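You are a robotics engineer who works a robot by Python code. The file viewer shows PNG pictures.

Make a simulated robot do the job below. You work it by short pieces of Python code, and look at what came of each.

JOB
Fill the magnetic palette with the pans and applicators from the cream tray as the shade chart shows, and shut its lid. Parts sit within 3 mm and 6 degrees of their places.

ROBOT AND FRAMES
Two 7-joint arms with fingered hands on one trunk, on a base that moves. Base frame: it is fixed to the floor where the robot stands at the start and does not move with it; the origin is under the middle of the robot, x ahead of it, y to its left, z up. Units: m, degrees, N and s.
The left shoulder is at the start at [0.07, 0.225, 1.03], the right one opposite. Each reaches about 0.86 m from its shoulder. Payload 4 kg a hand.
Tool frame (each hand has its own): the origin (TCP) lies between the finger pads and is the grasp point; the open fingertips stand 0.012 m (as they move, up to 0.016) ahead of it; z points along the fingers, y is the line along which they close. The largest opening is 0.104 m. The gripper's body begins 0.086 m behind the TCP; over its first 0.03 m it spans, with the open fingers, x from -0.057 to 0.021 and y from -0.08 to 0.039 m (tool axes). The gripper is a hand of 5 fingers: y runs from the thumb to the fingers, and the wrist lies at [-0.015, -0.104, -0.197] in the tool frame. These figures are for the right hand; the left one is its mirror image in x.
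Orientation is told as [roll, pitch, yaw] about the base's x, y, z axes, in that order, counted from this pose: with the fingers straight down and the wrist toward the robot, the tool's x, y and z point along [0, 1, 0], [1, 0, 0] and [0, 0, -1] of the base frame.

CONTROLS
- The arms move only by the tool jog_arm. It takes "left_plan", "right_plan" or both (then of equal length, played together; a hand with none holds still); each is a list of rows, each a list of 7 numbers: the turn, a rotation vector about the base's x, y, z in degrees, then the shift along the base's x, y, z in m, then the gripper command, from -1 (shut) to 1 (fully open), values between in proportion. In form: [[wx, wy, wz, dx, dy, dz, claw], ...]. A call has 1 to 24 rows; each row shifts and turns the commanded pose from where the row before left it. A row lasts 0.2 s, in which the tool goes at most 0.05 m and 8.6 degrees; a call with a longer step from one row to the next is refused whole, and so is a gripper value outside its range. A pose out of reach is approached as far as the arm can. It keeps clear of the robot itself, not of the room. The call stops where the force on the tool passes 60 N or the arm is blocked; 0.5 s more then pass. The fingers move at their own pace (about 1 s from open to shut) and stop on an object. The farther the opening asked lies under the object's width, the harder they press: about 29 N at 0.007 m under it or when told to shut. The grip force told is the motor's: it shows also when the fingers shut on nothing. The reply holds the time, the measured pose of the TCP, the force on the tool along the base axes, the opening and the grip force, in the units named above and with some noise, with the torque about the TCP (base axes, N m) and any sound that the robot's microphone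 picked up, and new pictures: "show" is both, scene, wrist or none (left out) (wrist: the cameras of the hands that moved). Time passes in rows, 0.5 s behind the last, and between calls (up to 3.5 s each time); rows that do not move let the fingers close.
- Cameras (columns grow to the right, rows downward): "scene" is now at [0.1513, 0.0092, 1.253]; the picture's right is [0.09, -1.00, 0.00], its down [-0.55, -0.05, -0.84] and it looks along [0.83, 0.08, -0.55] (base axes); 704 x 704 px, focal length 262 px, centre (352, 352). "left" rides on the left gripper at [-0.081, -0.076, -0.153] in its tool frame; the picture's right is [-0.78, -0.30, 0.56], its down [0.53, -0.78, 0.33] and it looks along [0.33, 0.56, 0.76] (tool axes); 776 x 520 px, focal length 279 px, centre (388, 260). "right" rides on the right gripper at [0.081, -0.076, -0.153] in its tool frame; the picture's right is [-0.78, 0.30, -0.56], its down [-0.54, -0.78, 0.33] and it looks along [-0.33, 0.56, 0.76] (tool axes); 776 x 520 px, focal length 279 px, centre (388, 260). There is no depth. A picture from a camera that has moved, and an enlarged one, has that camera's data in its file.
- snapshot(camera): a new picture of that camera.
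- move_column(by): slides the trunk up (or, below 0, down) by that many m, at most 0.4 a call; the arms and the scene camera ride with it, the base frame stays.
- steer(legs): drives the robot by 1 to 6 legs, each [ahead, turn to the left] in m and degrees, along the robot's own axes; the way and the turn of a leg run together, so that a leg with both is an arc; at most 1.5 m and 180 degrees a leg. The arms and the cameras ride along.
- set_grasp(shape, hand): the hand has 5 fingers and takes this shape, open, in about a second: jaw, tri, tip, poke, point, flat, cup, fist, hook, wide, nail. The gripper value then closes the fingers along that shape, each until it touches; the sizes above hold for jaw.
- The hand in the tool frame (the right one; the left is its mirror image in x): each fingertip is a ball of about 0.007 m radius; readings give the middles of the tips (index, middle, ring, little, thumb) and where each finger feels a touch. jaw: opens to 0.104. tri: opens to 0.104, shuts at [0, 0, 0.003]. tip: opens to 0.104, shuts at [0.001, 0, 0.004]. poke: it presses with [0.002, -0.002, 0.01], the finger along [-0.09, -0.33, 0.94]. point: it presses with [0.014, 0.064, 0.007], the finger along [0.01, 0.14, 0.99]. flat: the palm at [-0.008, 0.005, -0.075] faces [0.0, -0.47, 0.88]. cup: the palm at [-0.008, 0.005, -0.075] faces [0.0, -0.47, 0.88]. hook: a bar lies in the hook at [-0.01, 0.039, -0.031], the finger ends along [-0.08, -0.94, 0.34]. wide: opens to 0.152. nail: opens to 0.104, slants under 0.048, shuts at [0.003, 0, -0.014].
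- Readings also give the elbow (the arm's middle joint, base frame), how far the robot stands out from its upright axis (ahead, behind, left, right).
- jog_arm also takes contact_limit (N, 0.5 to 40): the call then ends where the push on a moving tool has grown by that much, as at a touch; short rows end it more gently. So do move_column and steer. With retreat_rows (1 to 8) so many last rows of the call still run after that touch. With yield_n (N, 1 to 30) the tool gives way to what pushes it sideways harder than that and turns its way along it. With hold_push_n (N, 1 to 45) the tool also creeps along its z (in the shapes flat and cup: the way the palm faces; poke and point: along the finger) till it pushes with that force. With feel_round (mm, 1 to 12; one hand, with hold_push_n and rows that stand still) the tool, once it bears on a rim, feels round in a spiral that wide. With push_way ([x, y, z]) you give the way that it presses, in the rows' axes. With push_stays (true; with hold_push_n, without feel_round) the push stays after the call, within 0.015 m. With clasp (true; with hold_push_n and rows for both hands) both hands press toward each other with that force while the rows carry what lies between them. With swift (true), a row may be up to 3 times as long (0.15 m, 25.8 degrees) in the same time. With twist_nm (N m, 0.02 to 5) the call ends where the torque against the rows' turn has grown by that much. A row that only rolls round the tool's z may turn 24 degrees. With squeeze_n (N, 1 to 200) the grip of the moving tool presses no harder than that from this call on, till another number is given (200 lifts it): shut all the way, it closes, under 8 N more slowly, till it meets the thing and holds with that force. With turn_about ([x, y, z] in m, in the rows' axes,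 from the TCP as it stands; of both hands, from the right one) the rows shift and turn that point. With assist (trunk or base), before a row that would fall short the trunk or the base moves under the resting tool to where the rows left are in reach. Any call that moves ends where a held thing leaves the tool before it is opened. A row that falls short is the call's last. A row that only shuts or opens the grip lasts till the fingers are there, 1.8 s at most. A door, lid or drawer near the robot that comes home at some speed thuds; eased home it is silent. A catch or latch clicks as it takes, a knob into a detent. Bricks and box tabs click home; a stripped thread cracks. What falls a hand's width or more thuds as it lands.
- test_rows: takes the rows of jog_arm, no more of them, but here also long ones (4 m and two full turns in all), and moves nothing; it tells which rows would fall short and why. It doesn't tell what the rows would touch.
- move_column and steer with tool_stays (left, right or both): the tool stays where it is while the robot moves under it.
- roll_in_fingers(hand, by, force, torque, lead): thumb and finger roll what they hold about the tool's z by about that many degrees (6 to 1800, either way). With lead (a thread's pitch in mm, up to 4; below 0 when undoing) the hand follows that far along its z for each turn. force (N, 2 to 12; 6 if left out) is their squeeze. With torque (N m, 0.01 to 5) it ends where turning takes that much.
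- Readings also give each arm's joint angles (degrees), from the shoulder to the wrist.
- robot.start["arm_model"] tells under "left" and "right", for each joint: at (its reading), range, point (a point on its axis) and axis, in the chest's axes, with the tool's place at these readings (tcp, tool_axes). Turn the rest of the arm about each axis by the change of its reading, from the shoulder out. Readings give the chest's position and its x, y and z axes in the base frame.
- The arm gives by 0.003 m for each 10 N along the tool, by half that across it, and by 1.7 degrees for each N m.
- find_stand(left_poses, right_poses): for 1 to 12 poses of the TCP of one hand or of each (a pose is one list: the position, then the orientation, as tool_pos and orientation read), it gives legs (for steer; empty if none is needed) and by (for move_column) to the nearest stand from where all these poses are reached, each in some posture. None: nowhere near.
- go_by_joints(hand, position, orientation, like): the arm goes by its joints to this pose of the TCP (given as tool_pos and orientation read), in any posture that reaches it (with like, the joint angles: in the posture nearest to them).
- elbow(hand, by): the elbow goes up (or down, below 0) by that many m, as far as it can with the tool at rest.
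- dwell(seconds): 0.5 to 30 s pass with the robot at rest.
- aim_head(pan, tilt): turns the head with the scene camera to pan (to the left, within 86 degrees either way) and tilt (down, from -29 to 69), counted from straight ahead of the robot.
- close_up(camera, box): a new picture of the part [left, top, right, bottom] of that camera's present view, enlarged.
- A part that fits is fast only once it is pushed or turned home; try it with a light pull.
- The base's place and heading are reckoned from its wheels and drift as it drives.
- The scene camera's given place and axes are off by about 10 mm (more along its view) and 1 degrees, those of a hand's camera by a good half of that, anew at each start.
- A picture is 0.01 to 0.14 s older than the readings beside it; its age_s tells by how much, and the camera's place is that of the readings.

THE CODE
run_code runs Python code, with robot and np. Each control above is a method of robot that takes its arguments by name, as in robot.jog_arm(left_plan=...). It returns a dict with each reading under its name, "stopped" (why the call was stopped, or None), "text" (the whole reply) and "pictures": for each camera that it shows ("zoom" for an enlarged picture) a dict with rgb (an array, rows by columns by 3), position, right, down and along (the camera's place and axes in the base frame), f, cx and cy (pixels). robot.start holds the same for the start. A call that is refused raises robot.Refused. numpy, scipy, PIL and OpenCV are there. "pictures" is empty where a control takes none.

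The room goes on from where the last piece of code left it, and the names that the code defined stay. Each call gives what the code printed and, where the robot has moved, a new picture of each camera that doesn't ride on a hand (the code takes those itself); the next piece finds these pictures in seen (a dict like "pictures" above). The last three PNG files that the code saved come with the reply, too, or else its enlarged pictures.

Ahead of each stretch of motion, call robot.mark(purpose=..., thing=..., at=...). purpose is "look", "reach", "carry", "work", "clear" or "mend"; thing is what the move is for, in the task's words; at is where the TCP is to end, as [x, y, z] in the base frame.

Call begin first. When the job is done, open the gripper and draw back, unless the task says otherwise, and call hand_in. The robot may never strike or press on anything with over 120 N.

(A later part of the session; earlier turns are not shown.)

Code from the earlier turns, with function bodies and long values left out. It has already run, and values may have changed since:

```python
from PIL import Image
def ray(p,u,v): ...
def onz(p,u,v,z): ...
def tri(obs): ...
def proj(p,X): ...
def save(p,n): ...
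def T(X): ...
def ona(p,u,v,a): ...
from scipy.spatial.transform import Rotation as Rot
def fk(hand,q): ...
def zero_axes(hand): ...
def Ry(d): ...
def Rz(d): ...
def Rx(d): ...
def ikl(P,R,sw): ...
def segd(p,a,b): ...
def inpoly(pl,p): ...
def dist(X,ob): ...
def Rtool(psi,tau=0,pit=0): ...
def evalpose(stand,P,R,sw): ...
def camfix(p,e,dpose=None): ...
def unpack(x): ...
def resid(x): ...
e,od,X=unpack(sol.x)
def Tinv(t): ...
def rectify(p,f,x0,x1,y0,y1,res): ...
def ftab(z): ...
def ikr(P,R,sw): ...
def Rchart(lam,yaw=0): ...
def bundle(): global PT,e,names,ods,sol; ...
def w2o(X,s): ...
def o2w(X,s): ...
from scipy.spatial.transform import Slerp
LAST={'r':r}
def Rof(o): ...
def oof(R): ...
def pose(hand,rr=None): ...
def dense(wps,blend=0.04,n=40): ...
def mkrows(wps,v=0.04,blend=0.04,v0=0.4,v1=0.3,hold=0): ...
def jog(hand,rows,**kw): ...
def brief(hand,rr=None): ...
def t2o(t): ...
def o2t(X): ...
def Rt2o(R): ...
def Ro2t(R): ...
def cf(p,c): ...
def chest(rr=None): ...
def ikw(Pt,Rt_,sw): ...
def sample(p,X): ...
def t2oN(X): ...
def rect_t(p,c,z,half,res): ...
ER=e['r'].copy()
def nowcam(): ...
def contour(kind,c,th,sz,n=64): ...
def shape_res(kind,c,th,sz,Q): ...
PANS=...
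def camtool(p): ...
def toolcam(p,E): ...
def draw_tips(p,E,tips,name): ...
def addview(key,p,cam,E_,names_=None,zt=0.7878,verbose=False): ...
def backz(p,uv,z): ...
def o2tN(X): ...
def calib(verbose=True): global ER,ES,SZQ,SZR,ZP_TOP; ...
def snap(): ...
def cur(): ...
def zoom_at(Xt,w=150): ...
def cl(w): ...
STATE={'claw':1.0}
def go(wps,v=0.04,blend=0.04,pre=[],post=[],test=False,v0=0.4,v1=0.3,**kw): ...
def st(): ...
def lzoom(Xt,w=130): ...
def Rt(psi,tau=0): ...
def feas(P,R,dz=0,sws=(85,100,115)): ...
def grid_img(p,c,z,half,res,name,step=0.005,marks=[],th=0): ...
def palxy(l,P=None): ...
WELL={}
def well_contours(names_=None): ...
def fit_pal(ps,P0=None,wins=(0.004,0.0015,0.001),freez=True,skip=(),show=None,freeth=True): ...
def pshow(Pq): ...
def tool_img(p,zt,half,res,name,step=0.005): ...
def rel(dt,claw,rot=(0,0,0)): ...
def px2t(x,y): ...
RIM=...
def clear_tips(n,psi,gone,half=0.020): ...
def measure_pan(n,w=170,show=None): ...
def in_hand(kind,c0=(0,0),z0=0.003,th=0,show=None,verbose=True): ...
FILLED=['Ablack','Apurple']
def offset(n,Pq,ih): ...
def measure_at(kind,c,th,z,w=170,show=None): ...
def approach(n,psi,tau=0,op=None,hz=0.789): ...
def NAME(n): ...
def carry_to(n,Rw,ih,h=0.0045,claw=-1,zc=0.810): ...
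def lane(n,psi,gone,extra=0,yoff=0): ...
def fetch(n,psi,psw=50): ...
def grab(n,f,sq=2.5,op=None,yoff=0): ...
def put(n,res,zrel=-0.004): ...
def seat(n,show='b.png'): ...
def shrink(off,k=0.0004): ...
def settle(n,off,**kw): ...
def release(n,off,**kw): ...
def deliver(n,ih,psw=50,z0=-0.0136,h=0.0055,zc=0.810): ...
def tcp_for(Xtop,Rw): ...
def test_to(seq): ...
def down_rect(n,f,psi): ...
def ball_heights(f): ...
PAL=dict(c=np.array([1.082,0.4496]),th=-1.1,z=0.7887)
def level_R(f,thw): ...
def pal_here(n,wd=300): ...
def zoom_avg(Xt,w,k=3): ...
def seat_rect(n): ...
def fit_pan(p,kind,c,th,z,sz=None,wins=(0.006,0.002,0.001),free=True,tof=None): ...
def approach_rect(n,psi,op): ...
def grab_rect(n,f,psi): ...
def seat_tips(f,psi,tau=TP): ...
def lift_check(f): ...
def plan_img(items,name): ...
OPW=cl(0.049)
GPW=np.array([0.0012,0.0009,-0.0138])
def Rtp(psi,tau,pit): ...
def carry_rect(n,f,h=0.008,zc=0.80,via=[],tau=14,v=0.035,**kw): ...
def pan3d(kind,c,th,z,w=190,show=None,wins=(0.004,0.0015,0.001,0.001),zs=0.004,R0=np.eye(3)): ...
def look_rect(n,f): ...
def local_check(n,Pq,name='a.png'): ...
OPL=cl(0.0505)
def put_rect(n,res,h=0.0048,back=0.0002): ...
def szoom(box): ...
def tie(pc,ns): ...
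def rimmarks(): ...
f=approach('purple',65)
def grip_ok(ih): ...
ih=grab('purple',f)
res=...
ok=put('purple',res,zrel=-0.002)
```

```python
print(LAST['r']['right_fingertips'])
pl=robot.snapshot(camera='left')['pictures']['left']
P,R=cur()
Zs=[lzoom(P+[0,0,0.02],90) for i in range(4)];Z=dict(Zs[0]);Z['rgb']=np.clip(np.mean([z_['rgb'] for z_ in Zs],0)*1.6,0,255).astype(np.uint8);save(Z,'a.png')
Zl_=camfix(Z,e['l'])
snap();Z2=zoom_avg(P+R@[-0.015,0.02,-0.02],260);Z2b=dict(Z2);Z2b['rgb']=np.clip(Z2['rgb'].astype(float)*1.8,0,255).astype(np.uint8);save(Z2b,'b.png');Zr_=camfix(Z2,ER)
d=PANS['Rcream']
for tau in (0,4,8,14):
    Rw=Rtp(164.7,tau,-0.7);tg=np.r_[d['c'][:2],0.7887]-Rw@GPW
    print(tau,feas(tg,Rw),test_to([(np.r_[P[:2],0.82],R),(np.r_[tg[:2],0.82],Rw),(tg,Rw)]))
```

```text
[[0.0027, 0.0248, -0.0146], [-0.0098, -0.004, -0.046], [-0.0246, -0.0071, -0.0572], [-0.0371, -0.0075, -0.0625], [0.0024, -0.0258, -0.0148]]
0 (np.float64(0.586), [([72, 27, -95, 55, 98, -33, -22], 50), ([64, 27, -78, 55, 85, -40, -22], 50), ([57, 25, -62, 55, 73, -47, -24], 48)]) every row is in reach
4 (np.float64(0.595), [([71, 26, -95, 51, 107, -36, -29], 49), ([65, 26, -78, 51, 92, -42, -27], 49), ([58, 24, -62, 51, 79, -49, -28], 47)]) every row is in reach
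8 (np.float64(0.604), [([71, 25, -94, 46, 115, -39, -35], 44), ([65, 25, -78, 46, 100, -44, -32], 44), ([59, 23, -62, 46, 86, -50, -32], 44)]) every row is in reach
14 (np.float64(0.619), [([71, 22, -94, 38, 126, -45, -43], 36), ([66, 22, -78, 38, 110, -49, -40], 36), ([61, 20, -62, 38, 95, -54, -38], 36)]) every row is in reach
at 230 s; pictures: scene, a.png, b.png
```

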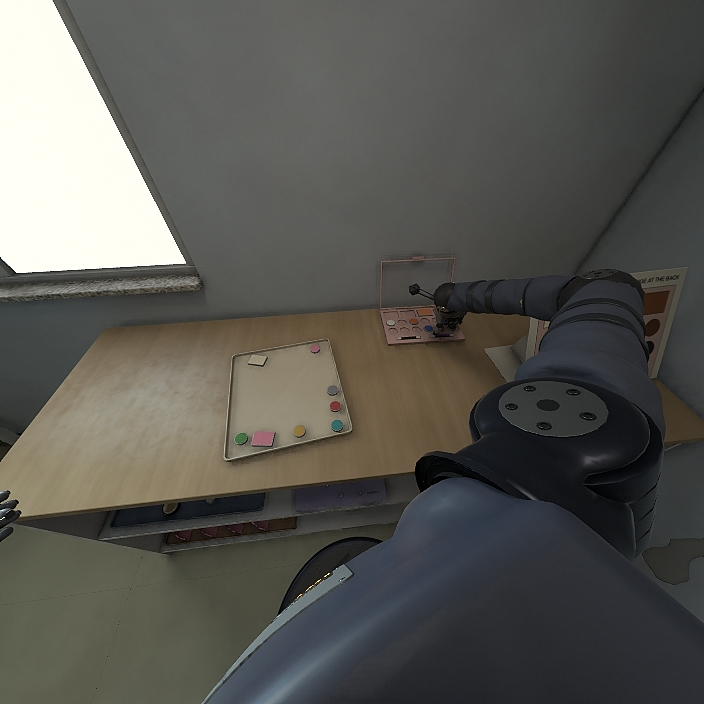

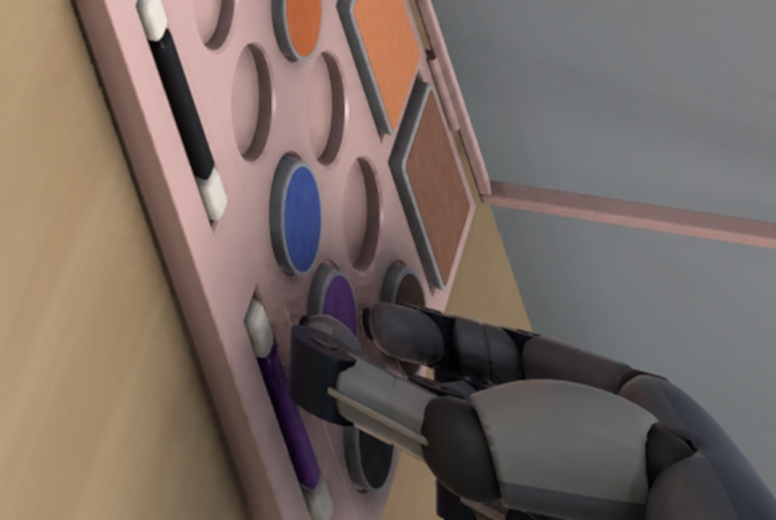

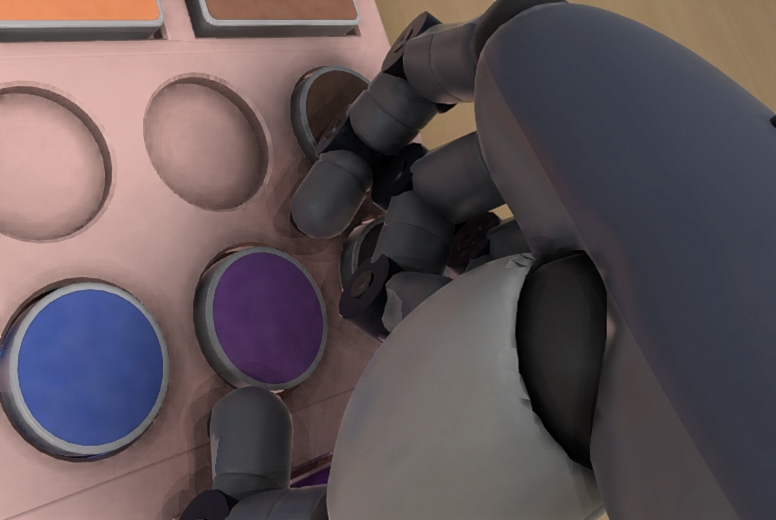

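```python
def approach_rectW(n,psi,tau=8,pit=-0.7,hz=0.0125,zc=0.82):
    d=PANS[n];Rw=Rtp(psi,tau,pit);tg=np.r_[d['c'][:2],0.7887+hz]-Rw@GPW;P,R=cur()
    robot.mark(purpose='reach',thing=NAME(n),at=t2o(tg-[0,0,hz]).tolist())
    wp=[(np.r_[P[:2],zc],R,STATE['claw']),(np.r_[tg[:2],zc],Rw,OPW),(tg,Rw,OPW)]
    t=go(wp,test=True,v=0.047,v0=0.25,v1=0.2)
    if not t.startswith('every'): print(t);return None
    r=go(wp,v=0.047,v0=0.25,v1=0.2);st()
    return pan3d('rect',d['c'],d['th'],ZP_TOP,show='b.png',wins=(0.006,0.002,0.001,0.001))
print(NAME('Rcream'))
f=approach_rectW('Rcream',164.7)
save(zoom_at([*PANS['Rcream']['c'][:2],0.7887],330),'a.png')
```

```text
cream square pan
P [0.5528 0.3474 0.7864] o [  8.21  -0.55 164.73] F [-0.2, 0.4, -0.2] w 0.049 g 0.2 tips [0.0007, 0.0312, -0.0139] [0.0007, -0.0319, -0.0141] q [ 67.  26. -80.  48. 101. -45. -31.] t 234.6
pan [0.5514 0.3489 0.7894] th -15.4 tilt [-0.  0.] in tool [-0.6  1.8 -3. ] 51 0.023 flat size [0.0474 0.0334]
at 235 s; pictures: scene, b.png, a.png
```

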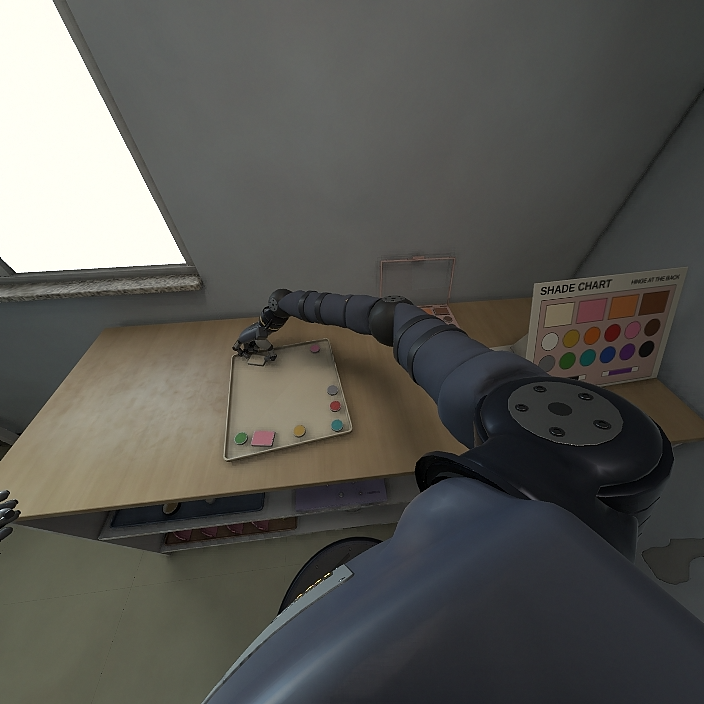

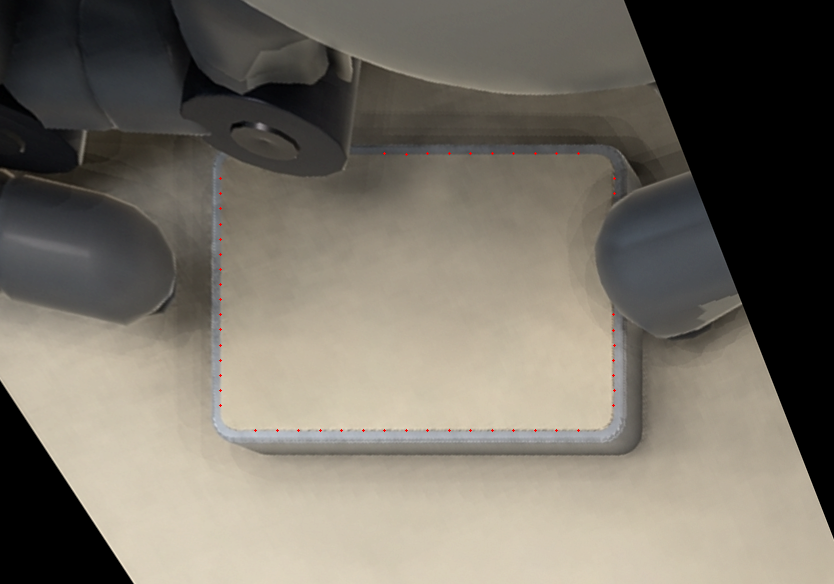

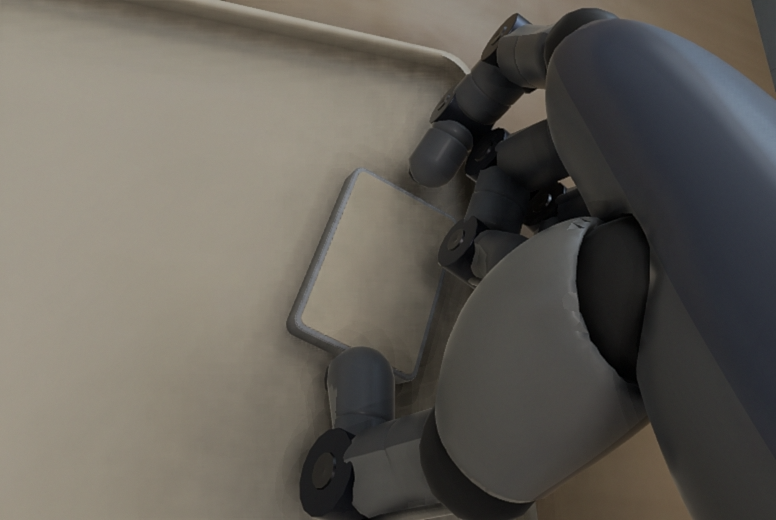

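```python
def down_rectW(f,ztop=0.7887):
    P,R=cur();cam=o2t(camfix(LAST['p'],ER)['position'])
    c=f['c'];d=c-(P+R@GPW);print('d',d*1000)
    rows=[rel([d[0],d[1],d[2]*0.1],OPW),rel([0,0,d[2]*0.45],OPW)]+[rel([0,0,0],OPW)]*5
    r=jog('right',rows,hold_push_n=6,push_way=[0,0,-1]);st()
    return pan3d('rect',f['c'],f['th'],f['c'][2],show='b.png')
f1=down_rectW(f);print(ball_heights(f1))
```

```text
d [ -0.9521   0.4759 -10.8929]
P [0.5497 0.3488 0.777 ] o [  8.03  -0.41 164.52] F [1.2, -1.0, 6.6] w 0.0495 g 0.0 tips [-0.0001, 0.0321, -0.0123] [0.0007, -0.0319, -0.0141] q [ 66.  24. -79.  45. 101. -45. -33.] t 236.3
    right_touch: [-, -, -, -, [-0.002, -0.0269, -0.0059]]
pan [0.5488 0.3498 0.7893] th -15.5 tilt [-0.2 -0.1] in tool [  1.1   1.3 -12.3] 53 0.027 flat size [0.0471 0.0332]
[0.2 1.4]
at 236 s; pictures: scene, b.png
```

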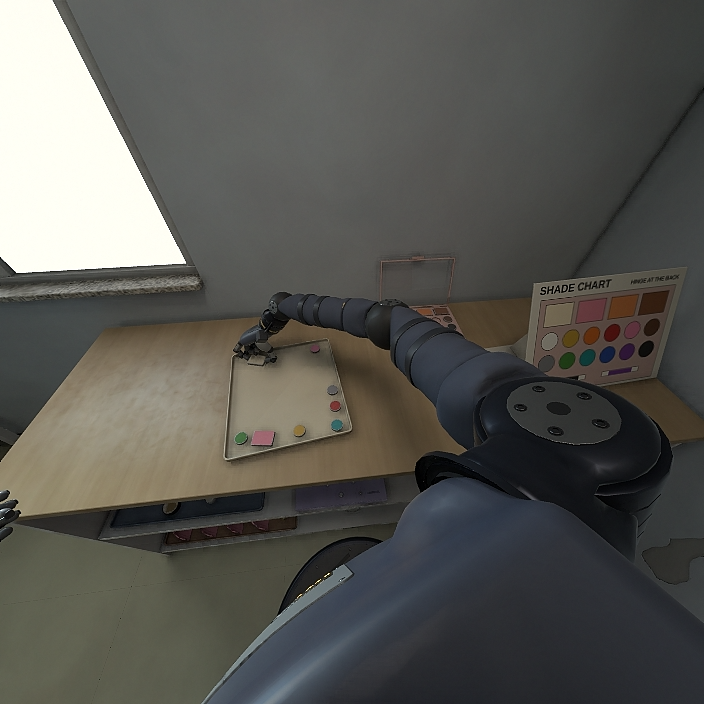

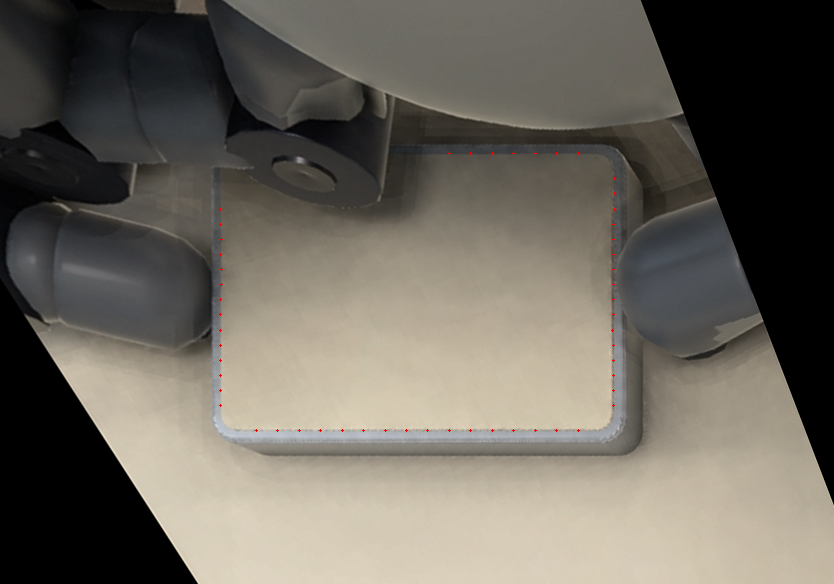

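```python
r=jog('right',[rel([0,0,0],-1)]*3,hold_push_n=5,push_way=[0,0,-1],squeeze_n=3);STATE['claw']=-1;st()
f2=pan3d('rect',f1['c'],f1['th'],f1['c'][2],show='a.png');print(ball_heights(f2))
if r['right_width']>0.047 and f2['ct'][2]<-0.0118:
    robot.mark(purpose='carry',thing=NAME('Rcream'),at=t2o(np.r_[palxy(WELL['Rcream'][1]),0.78]).tolist())
    ok,f3=lift_check(f2)
```

```text
P [0.5521 0.3473 0.7762] o [  8.05  -0.54 164.63] F [0.6, -0.3, 3.5] w 0.0454 g 2.9 tips [0.001, 0.0314, -0.0139] [0.0007, -0.0302, -0.016] q [ 66.  24. -79.  46. 101. -44. -33.] t 237.4
    right_touch: [[0.0017, 0.0263, -0.0138], -, -, -, [-0.0005, -0.0237, -0.0108]]
pan [0.5501 0.3484 0.7897] th -15.4 tilt [0.  0.3] in tool [  1.3   2.3 -13.4] 49 0.059 flat size [0.0474 0.0334]
[0.6 2.3]
at 237 s; pictures: scene, a.png
```

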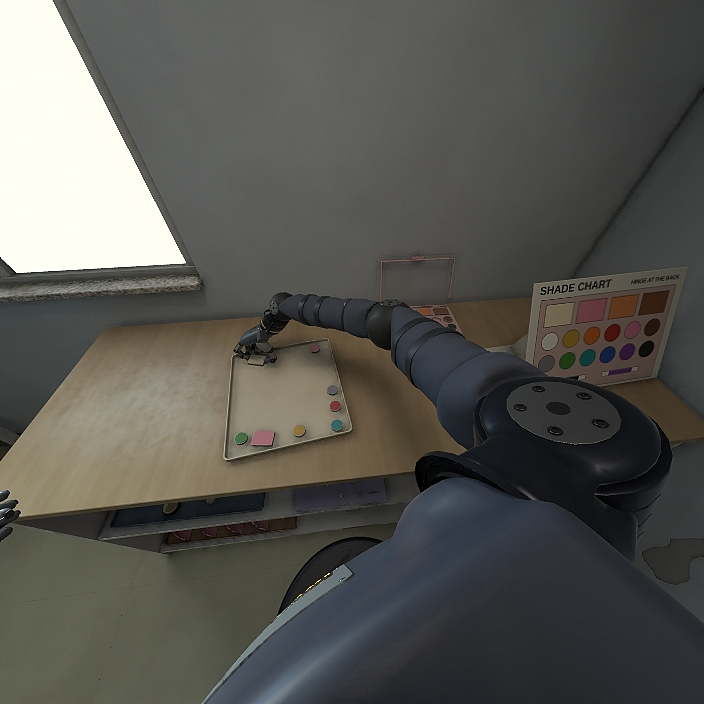

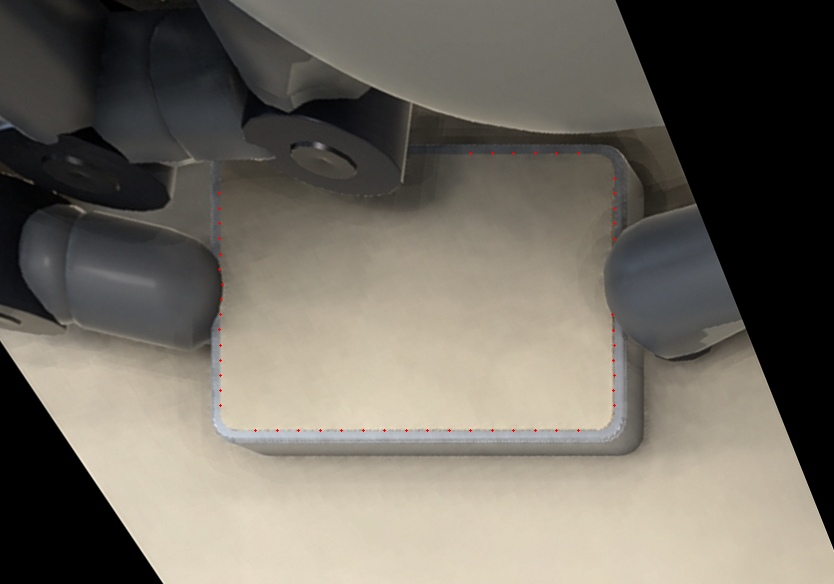

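```python
robot.mark(purpose='carry',thing=NAME('Rcream'),at=t2o(np.r_[palxy(WELL['Rcream'][1]),0.78]).tolist())
ok,f3=lift_check(f2)
```

```text
P [0.5497 0.3505 0.7841] o [  8.05  -0.52 164.61] F [1.0, -0.5, -1.2] w 0.0451 g 3.2 tips [0.001, 0.0314, -0.0139] [0.0007, -0.0302, -0.016] q [ 66.  25. -79.  47. 100. -45. -32.] t 238.2
    right_touch: [[0.0006, 0.0259, -0.0142], -, -, -, [0.0014, -0.0244, -0.0138]]
pan [0.5478 0.3516 0.7974] th -15.4 tilt [-0.1  0.7] in tool [  1.3   2.3 -13.3] 48 0.052 flat size [0.0481 0.0339]
[0.5 2.7]
held False
at 238 s; pictures: scene, b.png
```

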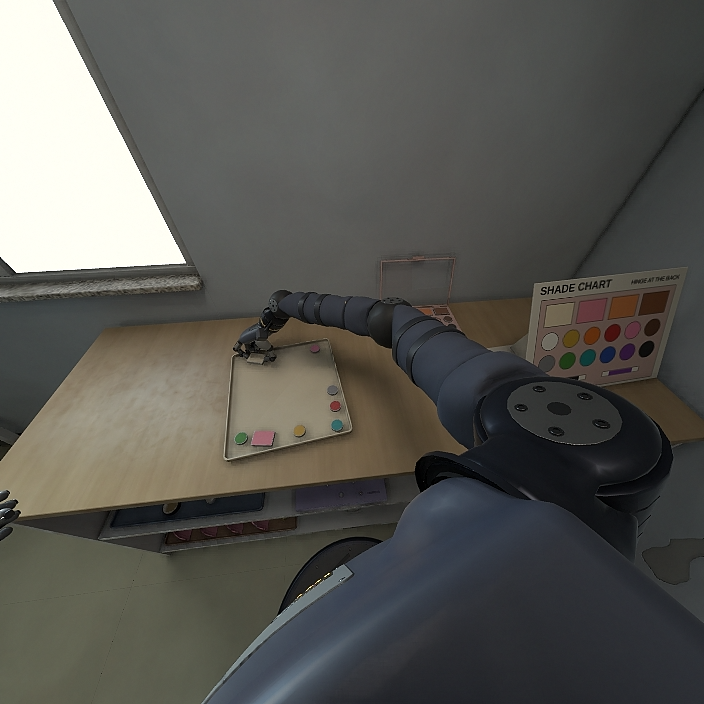

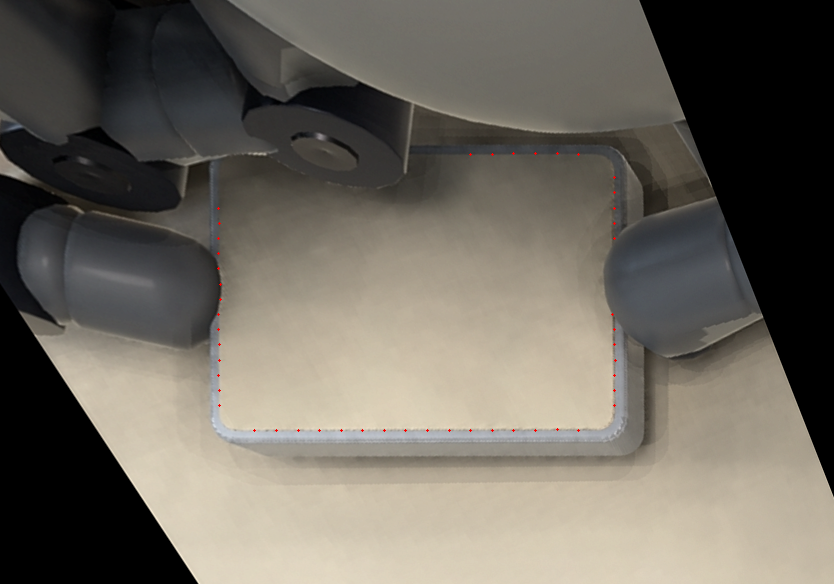

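```python
def carry_rect2(n,f,h=0.0105,zc=0.80,tau=14,v=0.049,via=[],dry=False,**kw):
    Rw=level_R(f,PAL['th']);o=oof(Rw);Rw=Rz(PAL['th'])@Rx(tau-o[0])@Rz(-PAL['th'])@Rw;print('hand',oof(Rw));w=palxy(WELL[n][1]);P,R=cur()
    tg=np.r_[w,PAL['z']+0.0007+h]-Rw@(f['ct']-f['Rt'][:,2]*0.007)
    Rm=Slerp([0,1],Rot.from_matrix([R,Rw]))
    wp=[(np.r_[P[:2]+(tg-P)[:2]*0.02,zc],Rm(0.05).as_matrix(),-1)]+via+[(np.r_[tg[:2],zc+0.001],Rm(0.985).as_matrix(),-1),(tg,Rw,-1)]
    W=[(t2o(P),Rt2o(R),-1)]+[(t2o(p),Rt2o(R_),c) for p,R_,c in wp]
    rows,Pk,Rk=mkrows(W,v=v,blend=0.02,v0=0.35,v1=0.25);print(len(rows),'rows; max turn',max(np.linalg.norm(r_[:3]) for r_ in rows))
    if len(rows)>24: return None
    t=robot.test_rows(right_plan=rows)['text']
    if not t.startswith('every') or dry: print(t[:300]);print(np.round([o2t(p) for p in Pk],3));return None
    robot.mark(purpose='carry',thing=NAME(n),at=t2o(tg-[0,0,h-0.004]).tolist())
    r=jog('right',rows,**kw);st()
    if r['stopped']: return None
    return look_rect(n,f)
res=carry_rect2('Rcream',f3,dry=True)
```

```text
hand [14.      0.1119 -1.0773]
22 rows; max turn 8.486021238610427
every row is in reach
right fingertips at the last pose, as now bent (base frame): [[1.42, 0.072, 0.808], [1.381, 0.065, 0.844], [1.374, 0.049, 0.847], [1.369, 0.037, 0.849], [1.362, 0.091, 0.809]]
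[[0.55  0.35  0.784]
 [0.553 0.352 0.79 ]
 [0.561 0.355 0.799]
 [0.583 0.363 0.8  ]
 [0.607 0.372 0.8  ]
 [0.631 0.381 0.8  ]
 [0.654 0.39  0.8  ]
 [0.678 0.399 0.8  ]
 [0.702 0.408 0.8  ]
 [0.725 0.417 0.8  ]
 [0.749 0.426 0.8  ]
 [0.773 0.434 0.8  ]
 [0.797 0.443 0.801]
 [0.82  0.452 0.801]
 [0.844 0.461 0.801]
 [0.868 0.47  0.801]
 [0.891 0.479 0.801]
 [0.915 0.488 0.801]
 [0.939 0.497 0.801]
 [0.962 0.506 0.801]
 [0.98  0.512 0.801]
 [0.99  0.516 0.799]
 [0.991 0.517 0.794]]
at 238 s; pictures: scene
```

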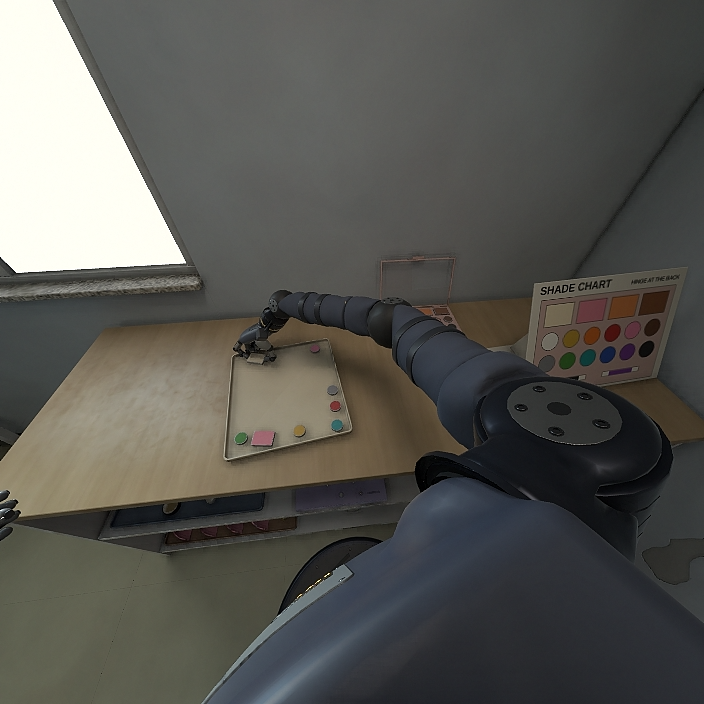

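```python
res=carry_rect2('Rcream',f3,squeeze_n=3)
```

```text
hand [14.      0.1119 -1.0773]
22 rows; max turn 8.486021238610427
P [0.9922 0.5146 0.7938] o [13.78  0.18 -0.96] F [-0.7, 0.1, 0.7] w 0.0451 g 2.7 tips [0.001, 0.0314, -0.0139] [0.0007, -0.0302, -0.016] q [ 64.  42. -72.  36.  40. -83. 128.] t 242.9
    right_touch: [[0.0014, 0.026, -0.0137], -, -, -, [0.0014, -0.024, -0.0143]]
pan [0.9945 0.5128 0.807 ] th 179.1 tilt [ 6.  -0.1] in tool [  1.4   2.2 -13.3] 48 0.055 flat size [0.0472 0.0332]
PAL c [1.0817 0.4482] th -1.20 z 0.7882 grow 0.02 n 93/107 rms 0.14
offset mm [ 1.47 -0.56 11.12] dth 0.25 balls [0.5 2.7]
at 243 s; pictures: scene, b.png, a.png
```

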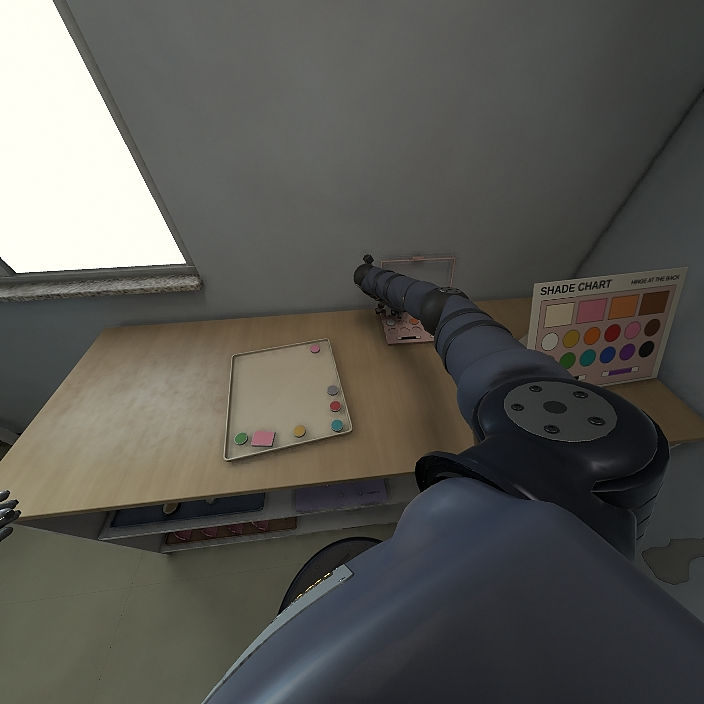

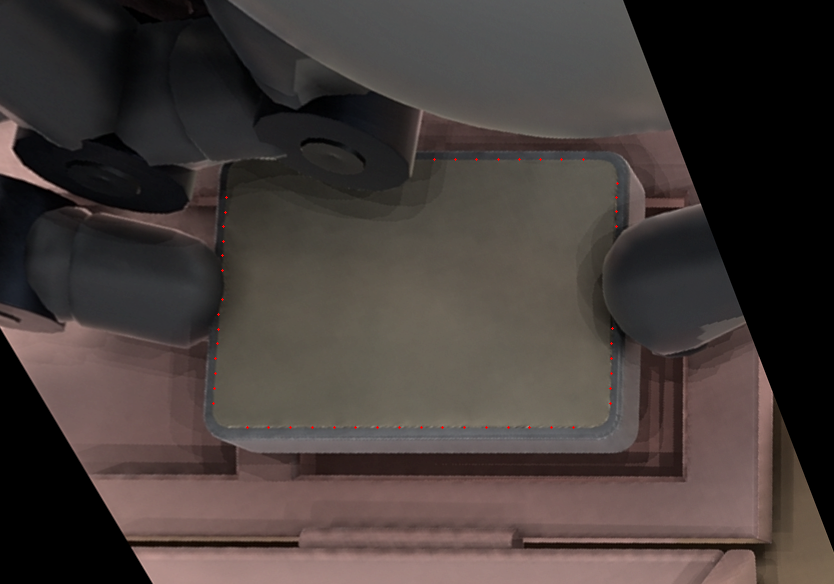

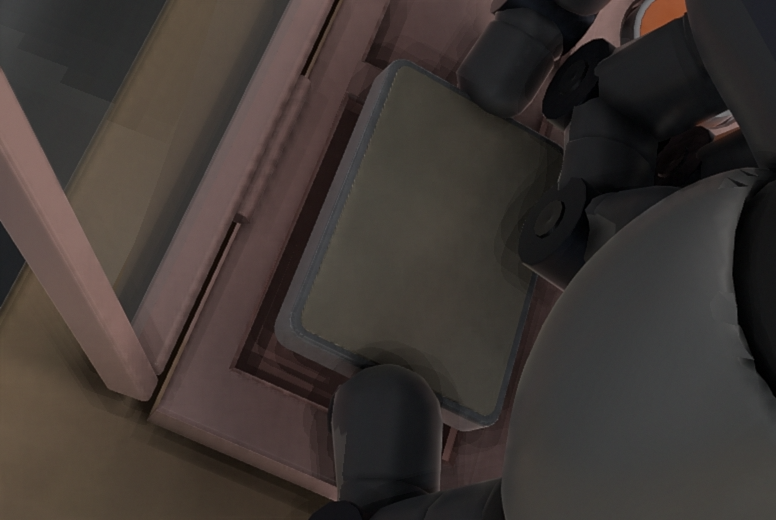

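```python
local_check('Rcream',res[3],'a.png')
im=np.array(Image.open('a.png')).astype(float);Image.fromarray(np.clip(im*1.7,0,255).astype(np.uint8)).save('a.png')
```

```text
at 243 s; pictures: a.png
```

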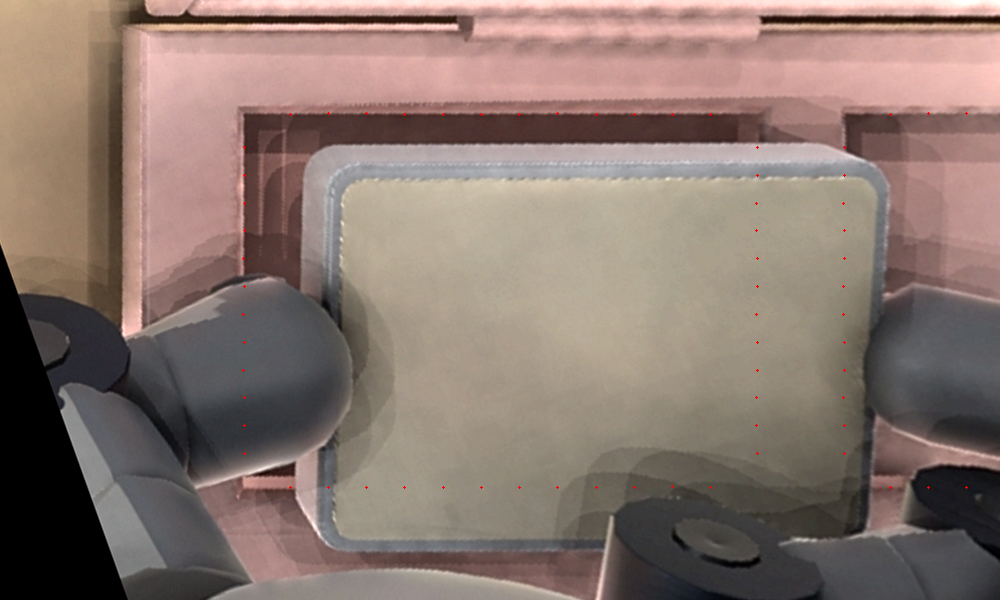

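```python
def put_rect2(n,res,h=0.0042,back=0.0,lev=0):
    off,dth,f2,Pq=res;off=off-[0,back,0]
    if f2['n']<30 or f2['rms']>0.12 or np.linalg.norm(off[:2])>0.005 or abs(dth)>4 or not 0.001<off[2]<0.014: print('check');return False,res
    o=shrink(off,0.0002);dz=min(0,h+0.0008-off[2]);P,R=cur();rot=np.array([-lev,-f2['tilt'][1]*0.8,-dth]);c=f2['bot']-P;o+=Rot.from_rotvec(np.radians(rot)).as_matrix()@c-c
    r=jog('right',[rel([-o[0]*0.7,-o[1]*0.7,dz*0.4],-1,rot*0.6),rel([-o[0]*0.3,-o[1]*0.3,dz*0.6],-1,rot*0.4)],contact_limit=2);st()
    res=look_rect(n,f2);off,dth,f2,Pq=res;off=off-[0,back,0]
    if np.linalg.norm(off[:2])>0.0012 or abs(dth)>0.9 or f2['n']<30: print('still off');return False,res
    return drop_rect(n,res,h,back,r['stopped']),res
def drop_rect(n,res,h=0.0042,back=0.0,stopped=None):
    off=res[0]-[0,back,0];o=shrink(off,0.00015);dz=0 if stopped else min(0,h-off[2])
    r=jog('right',[rel([-o[0],-o[1],dz],-1),rel([0,0,0],-1),rel([0,0,0],-1),rel([0,0,0],OPL)]);STATE['claw']=OPL;st()
    return seat_rect(n)
ok,res=put_rect2('Rcream',res,h=0.0040,back=0.0001,lev=4);print(ok,FILLED)
```

```text
P [0.9912 0.5176 0.7878] o [10.05  0.17 -1.18] F [-0.2, -0.5, -0.8] w 0.0451 g 3.0 tips [0.001, 0.0314, -0.0139] [0.0007, -0.0302, -0.016] q [ 66.  36. -72.  24.  41. -81. 122.] t 243.8
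    right_touch: [[0.0012, 0.0252, -0.0136], -, -, -, [0.0015, -0.0242, -0.0127]]
pan [0.9934 0.5167 0.8012] th 178.8 tilt [2.4 0. ] in tool [  1.5   2.2 -13.3] 48 0.038 flat size [0.0472 0.0332]
PAL c [1.0831 0.4504] th -1.03 z 0.7886 grow -0.03 n 77/98 rms 0.14
offset mm [-0.92  1.01  4.88] dth -0.14 balls [0.4 2.6]
still off
False ['Ablack', 'Apurple', 'orange', 'black', 'white', 'brown', 'blue', 'Rorange', 'Rbrown', 'purple']
at 244 s; pictures: scene, b.png, a.png
```

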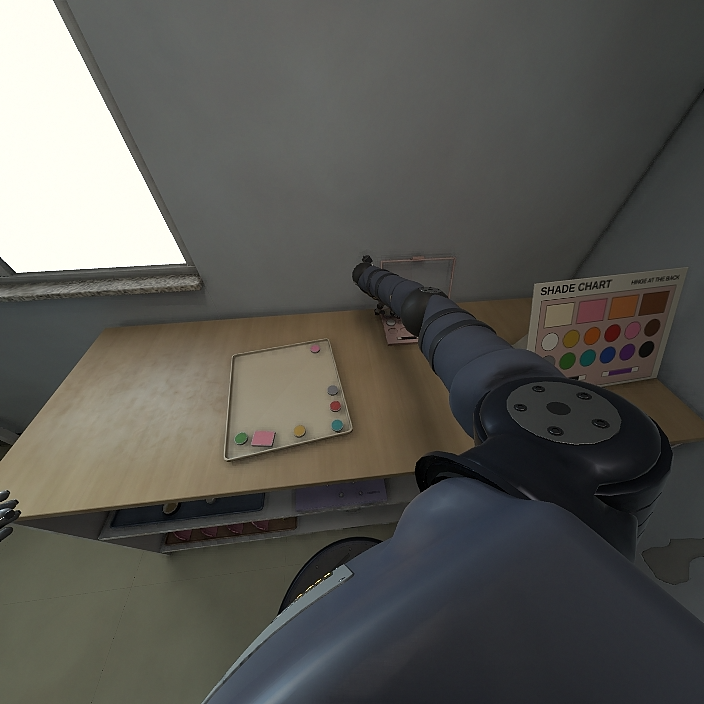

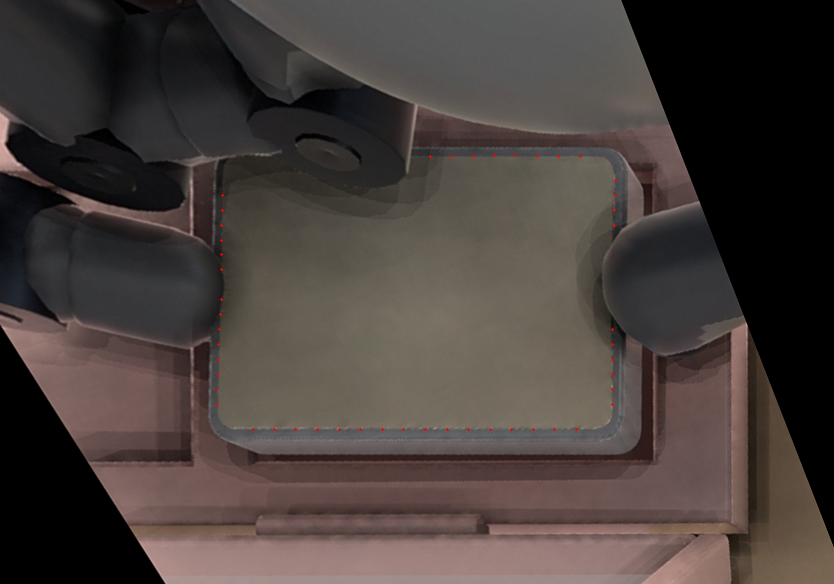

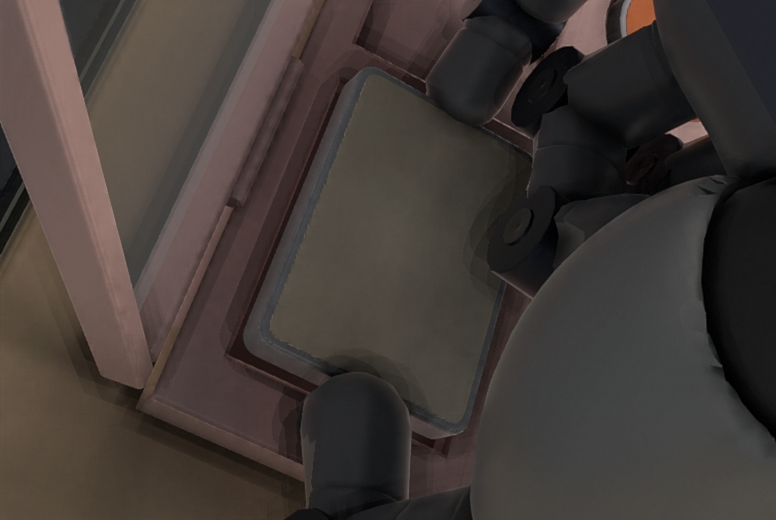

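```python
ok=drop_rect('Rcream',res,h=0.0035,back=0.0001);print(ok,FILLED)
```

```text
P [0.9916 0.5142 0.7861] o [10.22  0.1  -1.3 ] F [0.2, -0.3, 2.6] w 0.0499 g 0.1 tips [0.0003, 0.0335, -0.0115] [0.0022, -0.0313, -0.014] q [ 66.  37. -72.  25.  41. -81. 122.] t 245.4
    right_touch: [[-0.0046, 0.0294, -0.0039], -, -, -, -]
PAL c [1.0821 0.4485] th -1.34 z 0.7873 grow -0.05 n 105/121 rms 0.17
pan [0.993  0.5135 0.792 ] th -1.1 tilt [0.2 0.1] in tool [ 0.4  1.4 -5.9] 55 0.044 flat size [0.0473 0.0333]
SEAT Rcream [-0.6  -1.04  3.99] dth 0.21
True ['Ablack', 'Apurple', 'orange', 'black', 'white', 'brown', 'blue', 'Rorange', 'Rbrown', 'purple', 'Rcream']
at 245 s; pictures: scene, b.png, a.png
```

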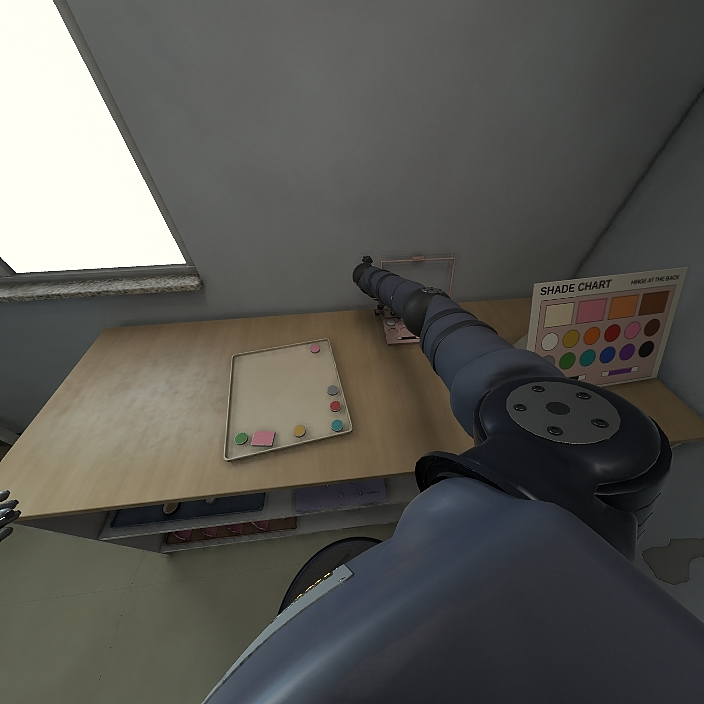

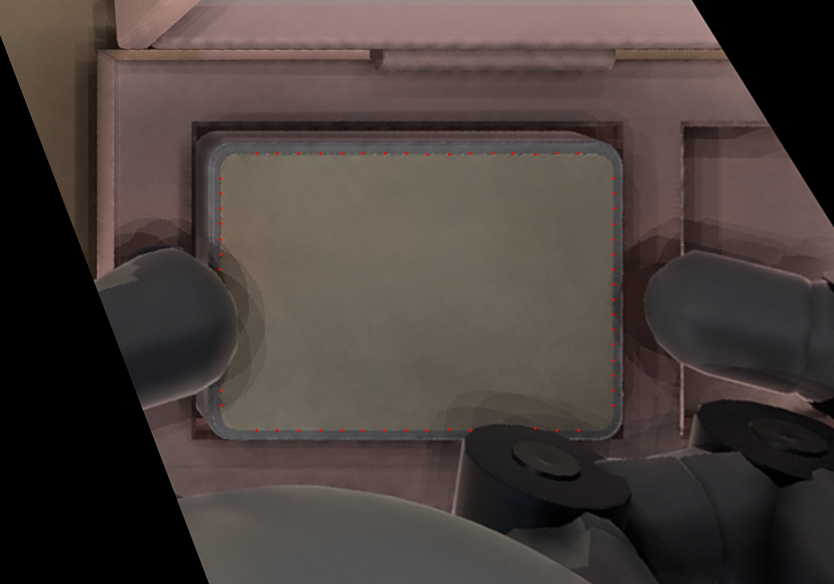

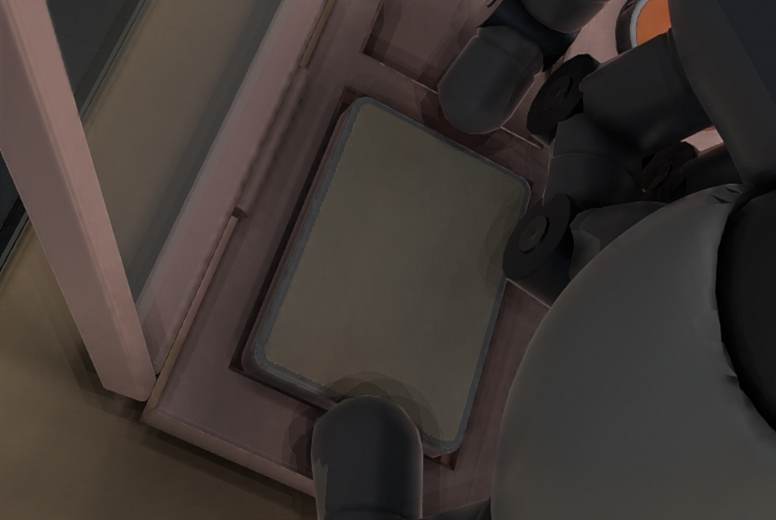

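```python
def look_lane(n,f,psi,op_mm,name='a.png',size=(0.07,0.06)):
    P,R=cur();Z=zoom_avg(f['c3'],420);pc=camfix(Z,ER)
    u=np.array([np.cos(np.radians(psi)),np.sin(np.radians(psi))]);ex=(op_mm-38)/2000
    cs=[];th=np.linspace(0,2*np.pi,40)
    for y,rr in [(0.026+ex,0.0068),(0.044+ex,0.0068),(-0.026-ex,0.008),(-0.047-ex,0.008)]:
        c=f['c3'][:2]+u*y;cs.append(np.c_[c[0]+rr*np.cos(th),c[1]+rr*np.sin(th),np.zeros(40)])
    sh=f['c3'][:2]-PANS[n]['c'][:2]
    for a_,b_ in RIM:
        t=np.linspace(0,1,100)[:,None];cs.append(np.c_[a_+(b_-a_)*t+sh,np.zeros(100)])
    grid_img(pc,f['c3'],0.7887,size,0.00016,name,step=0,marks=cs)
    print('shift vs map',sh*1000)
OP36=cl(0.036)
f=approach('pink',40,op=OP36)
if f is not None:
    P,R=cur();print('d',(f['c3']-(P+R@[0.0018,0,-0.0138]))*1000)
    look_lane('pink',f,40,36)
```

```text
P [0.722  0.3777 0.7889] o [-0.17 -0.01 39.98] F [0.3, 0.6, 0.6] w 0.0361 g 0.0 tips [0.0017, 0.0244, -0.014] [0.0018, -0.0255, -0.0154] q [ 64.  31. -79.  68.  39. -98. 120.] t 248.0
c [0.7233 0.3794 0.7887] c3 [0.7228 0.3794 0.7894] th 0.0 [0.0275] 64 0.04
pan in tool [ 0.8  1.7 -0.5]
d [  2.0122   0.3172 -13.3071]
shift vs map [0.5878 0.9446]
at 248 s; pictures: scene, a.png
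```

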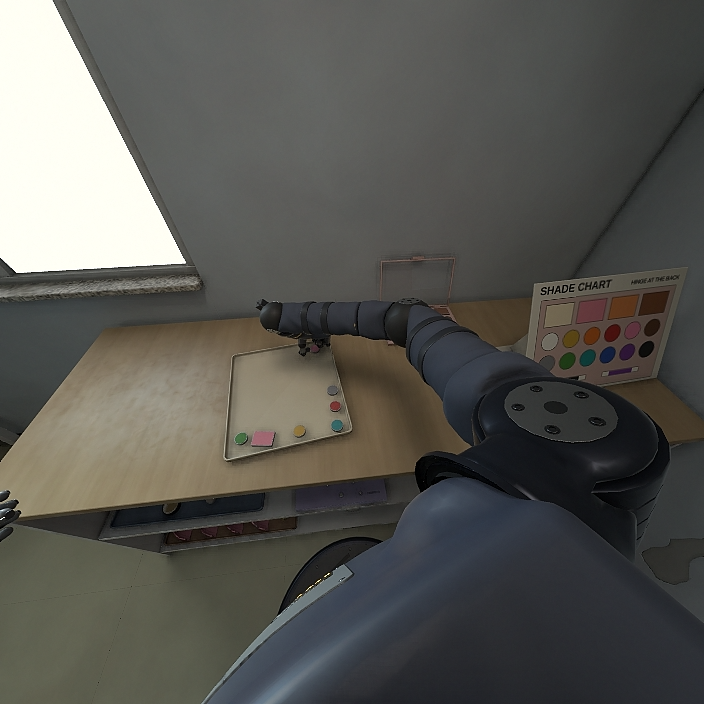

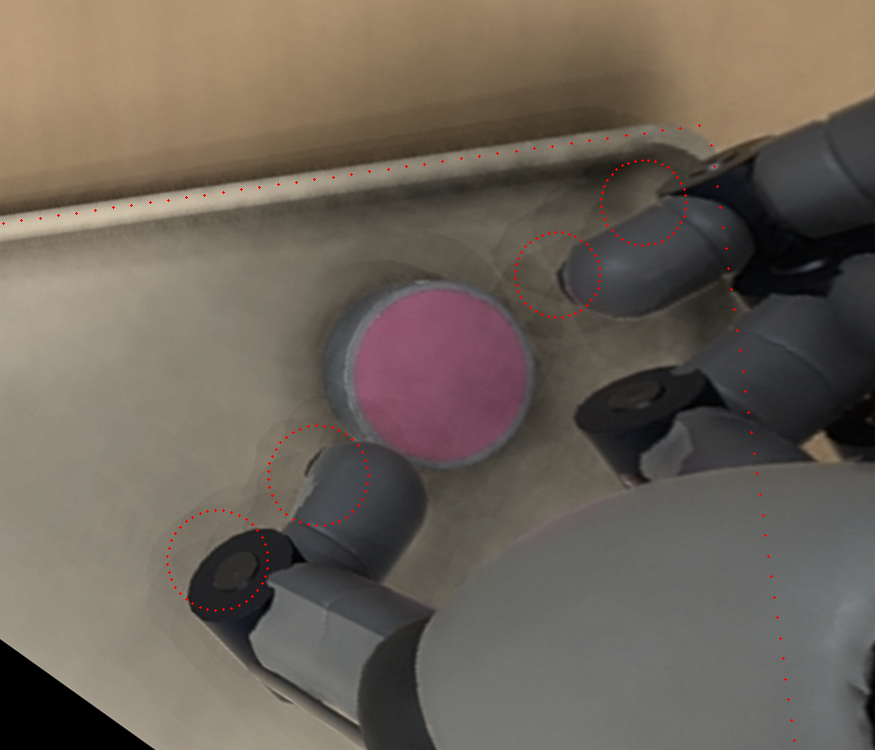

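```python
ih=grab('pink',f,op=OP36,yoff=0.0008)
res=None
if grip_ok(ih):
    res=deliver('pink',ih,psw=45,h=0.009)
    save(zoom_at([*palxy(WELL['pink'][1]),0.789],330),'b.png')
else: print('grip?')
```

```text
P [0.7271 0.3768 0.7757] o [-0.05 -0.05 39.86] F [0.2, 0.7, 3.6] w 0.0282 g 2.4 tips [0.0019, 0.0199, -0.0135] [0.0021, -0.0219, -0.0152] q [ 63.  30. -79.  66.  38. -96. 120.] t 250.1
    right_touch: [[0.0054, 0.0166, -0.0103], -, -, -, [0.001, -0.0155, -0.0135]]
in hand [  2.2507   0.8347 -14.4469] tilt [ 0.2 -0.1] th 0.0 63 0.073
P [1.142  0.4653 0.7881] o [-0.2   0.24 44.7 ] F [-0.3, -1.4, -0.8] w 0.0265 g 2.7 tips [0.0019, 0.0199, -0.0135] [0.0021, -0.0219, -0.0152] q [ 50.  74. -73.  64.  50. -57.  86.] t 253.3
    right_touch: [[0.003, 0.0155, -0.0144], -, -, -, [0.0019, -0.015, -0.014]]
in hand [  2.3663   1.0798 -13.3096] tilt [-0.1 -0.9] th 0.0 61 0.040
PAL c [1.0821 0.4493] th -1.17 z 0.7872 grow 0.02 n 230/277 rms 0.08
offset mm [-1.3  -0.35  6.46] pan tilt [-0.6  0.9]
at 253 s; pictures: scene, a.png, b.png
```

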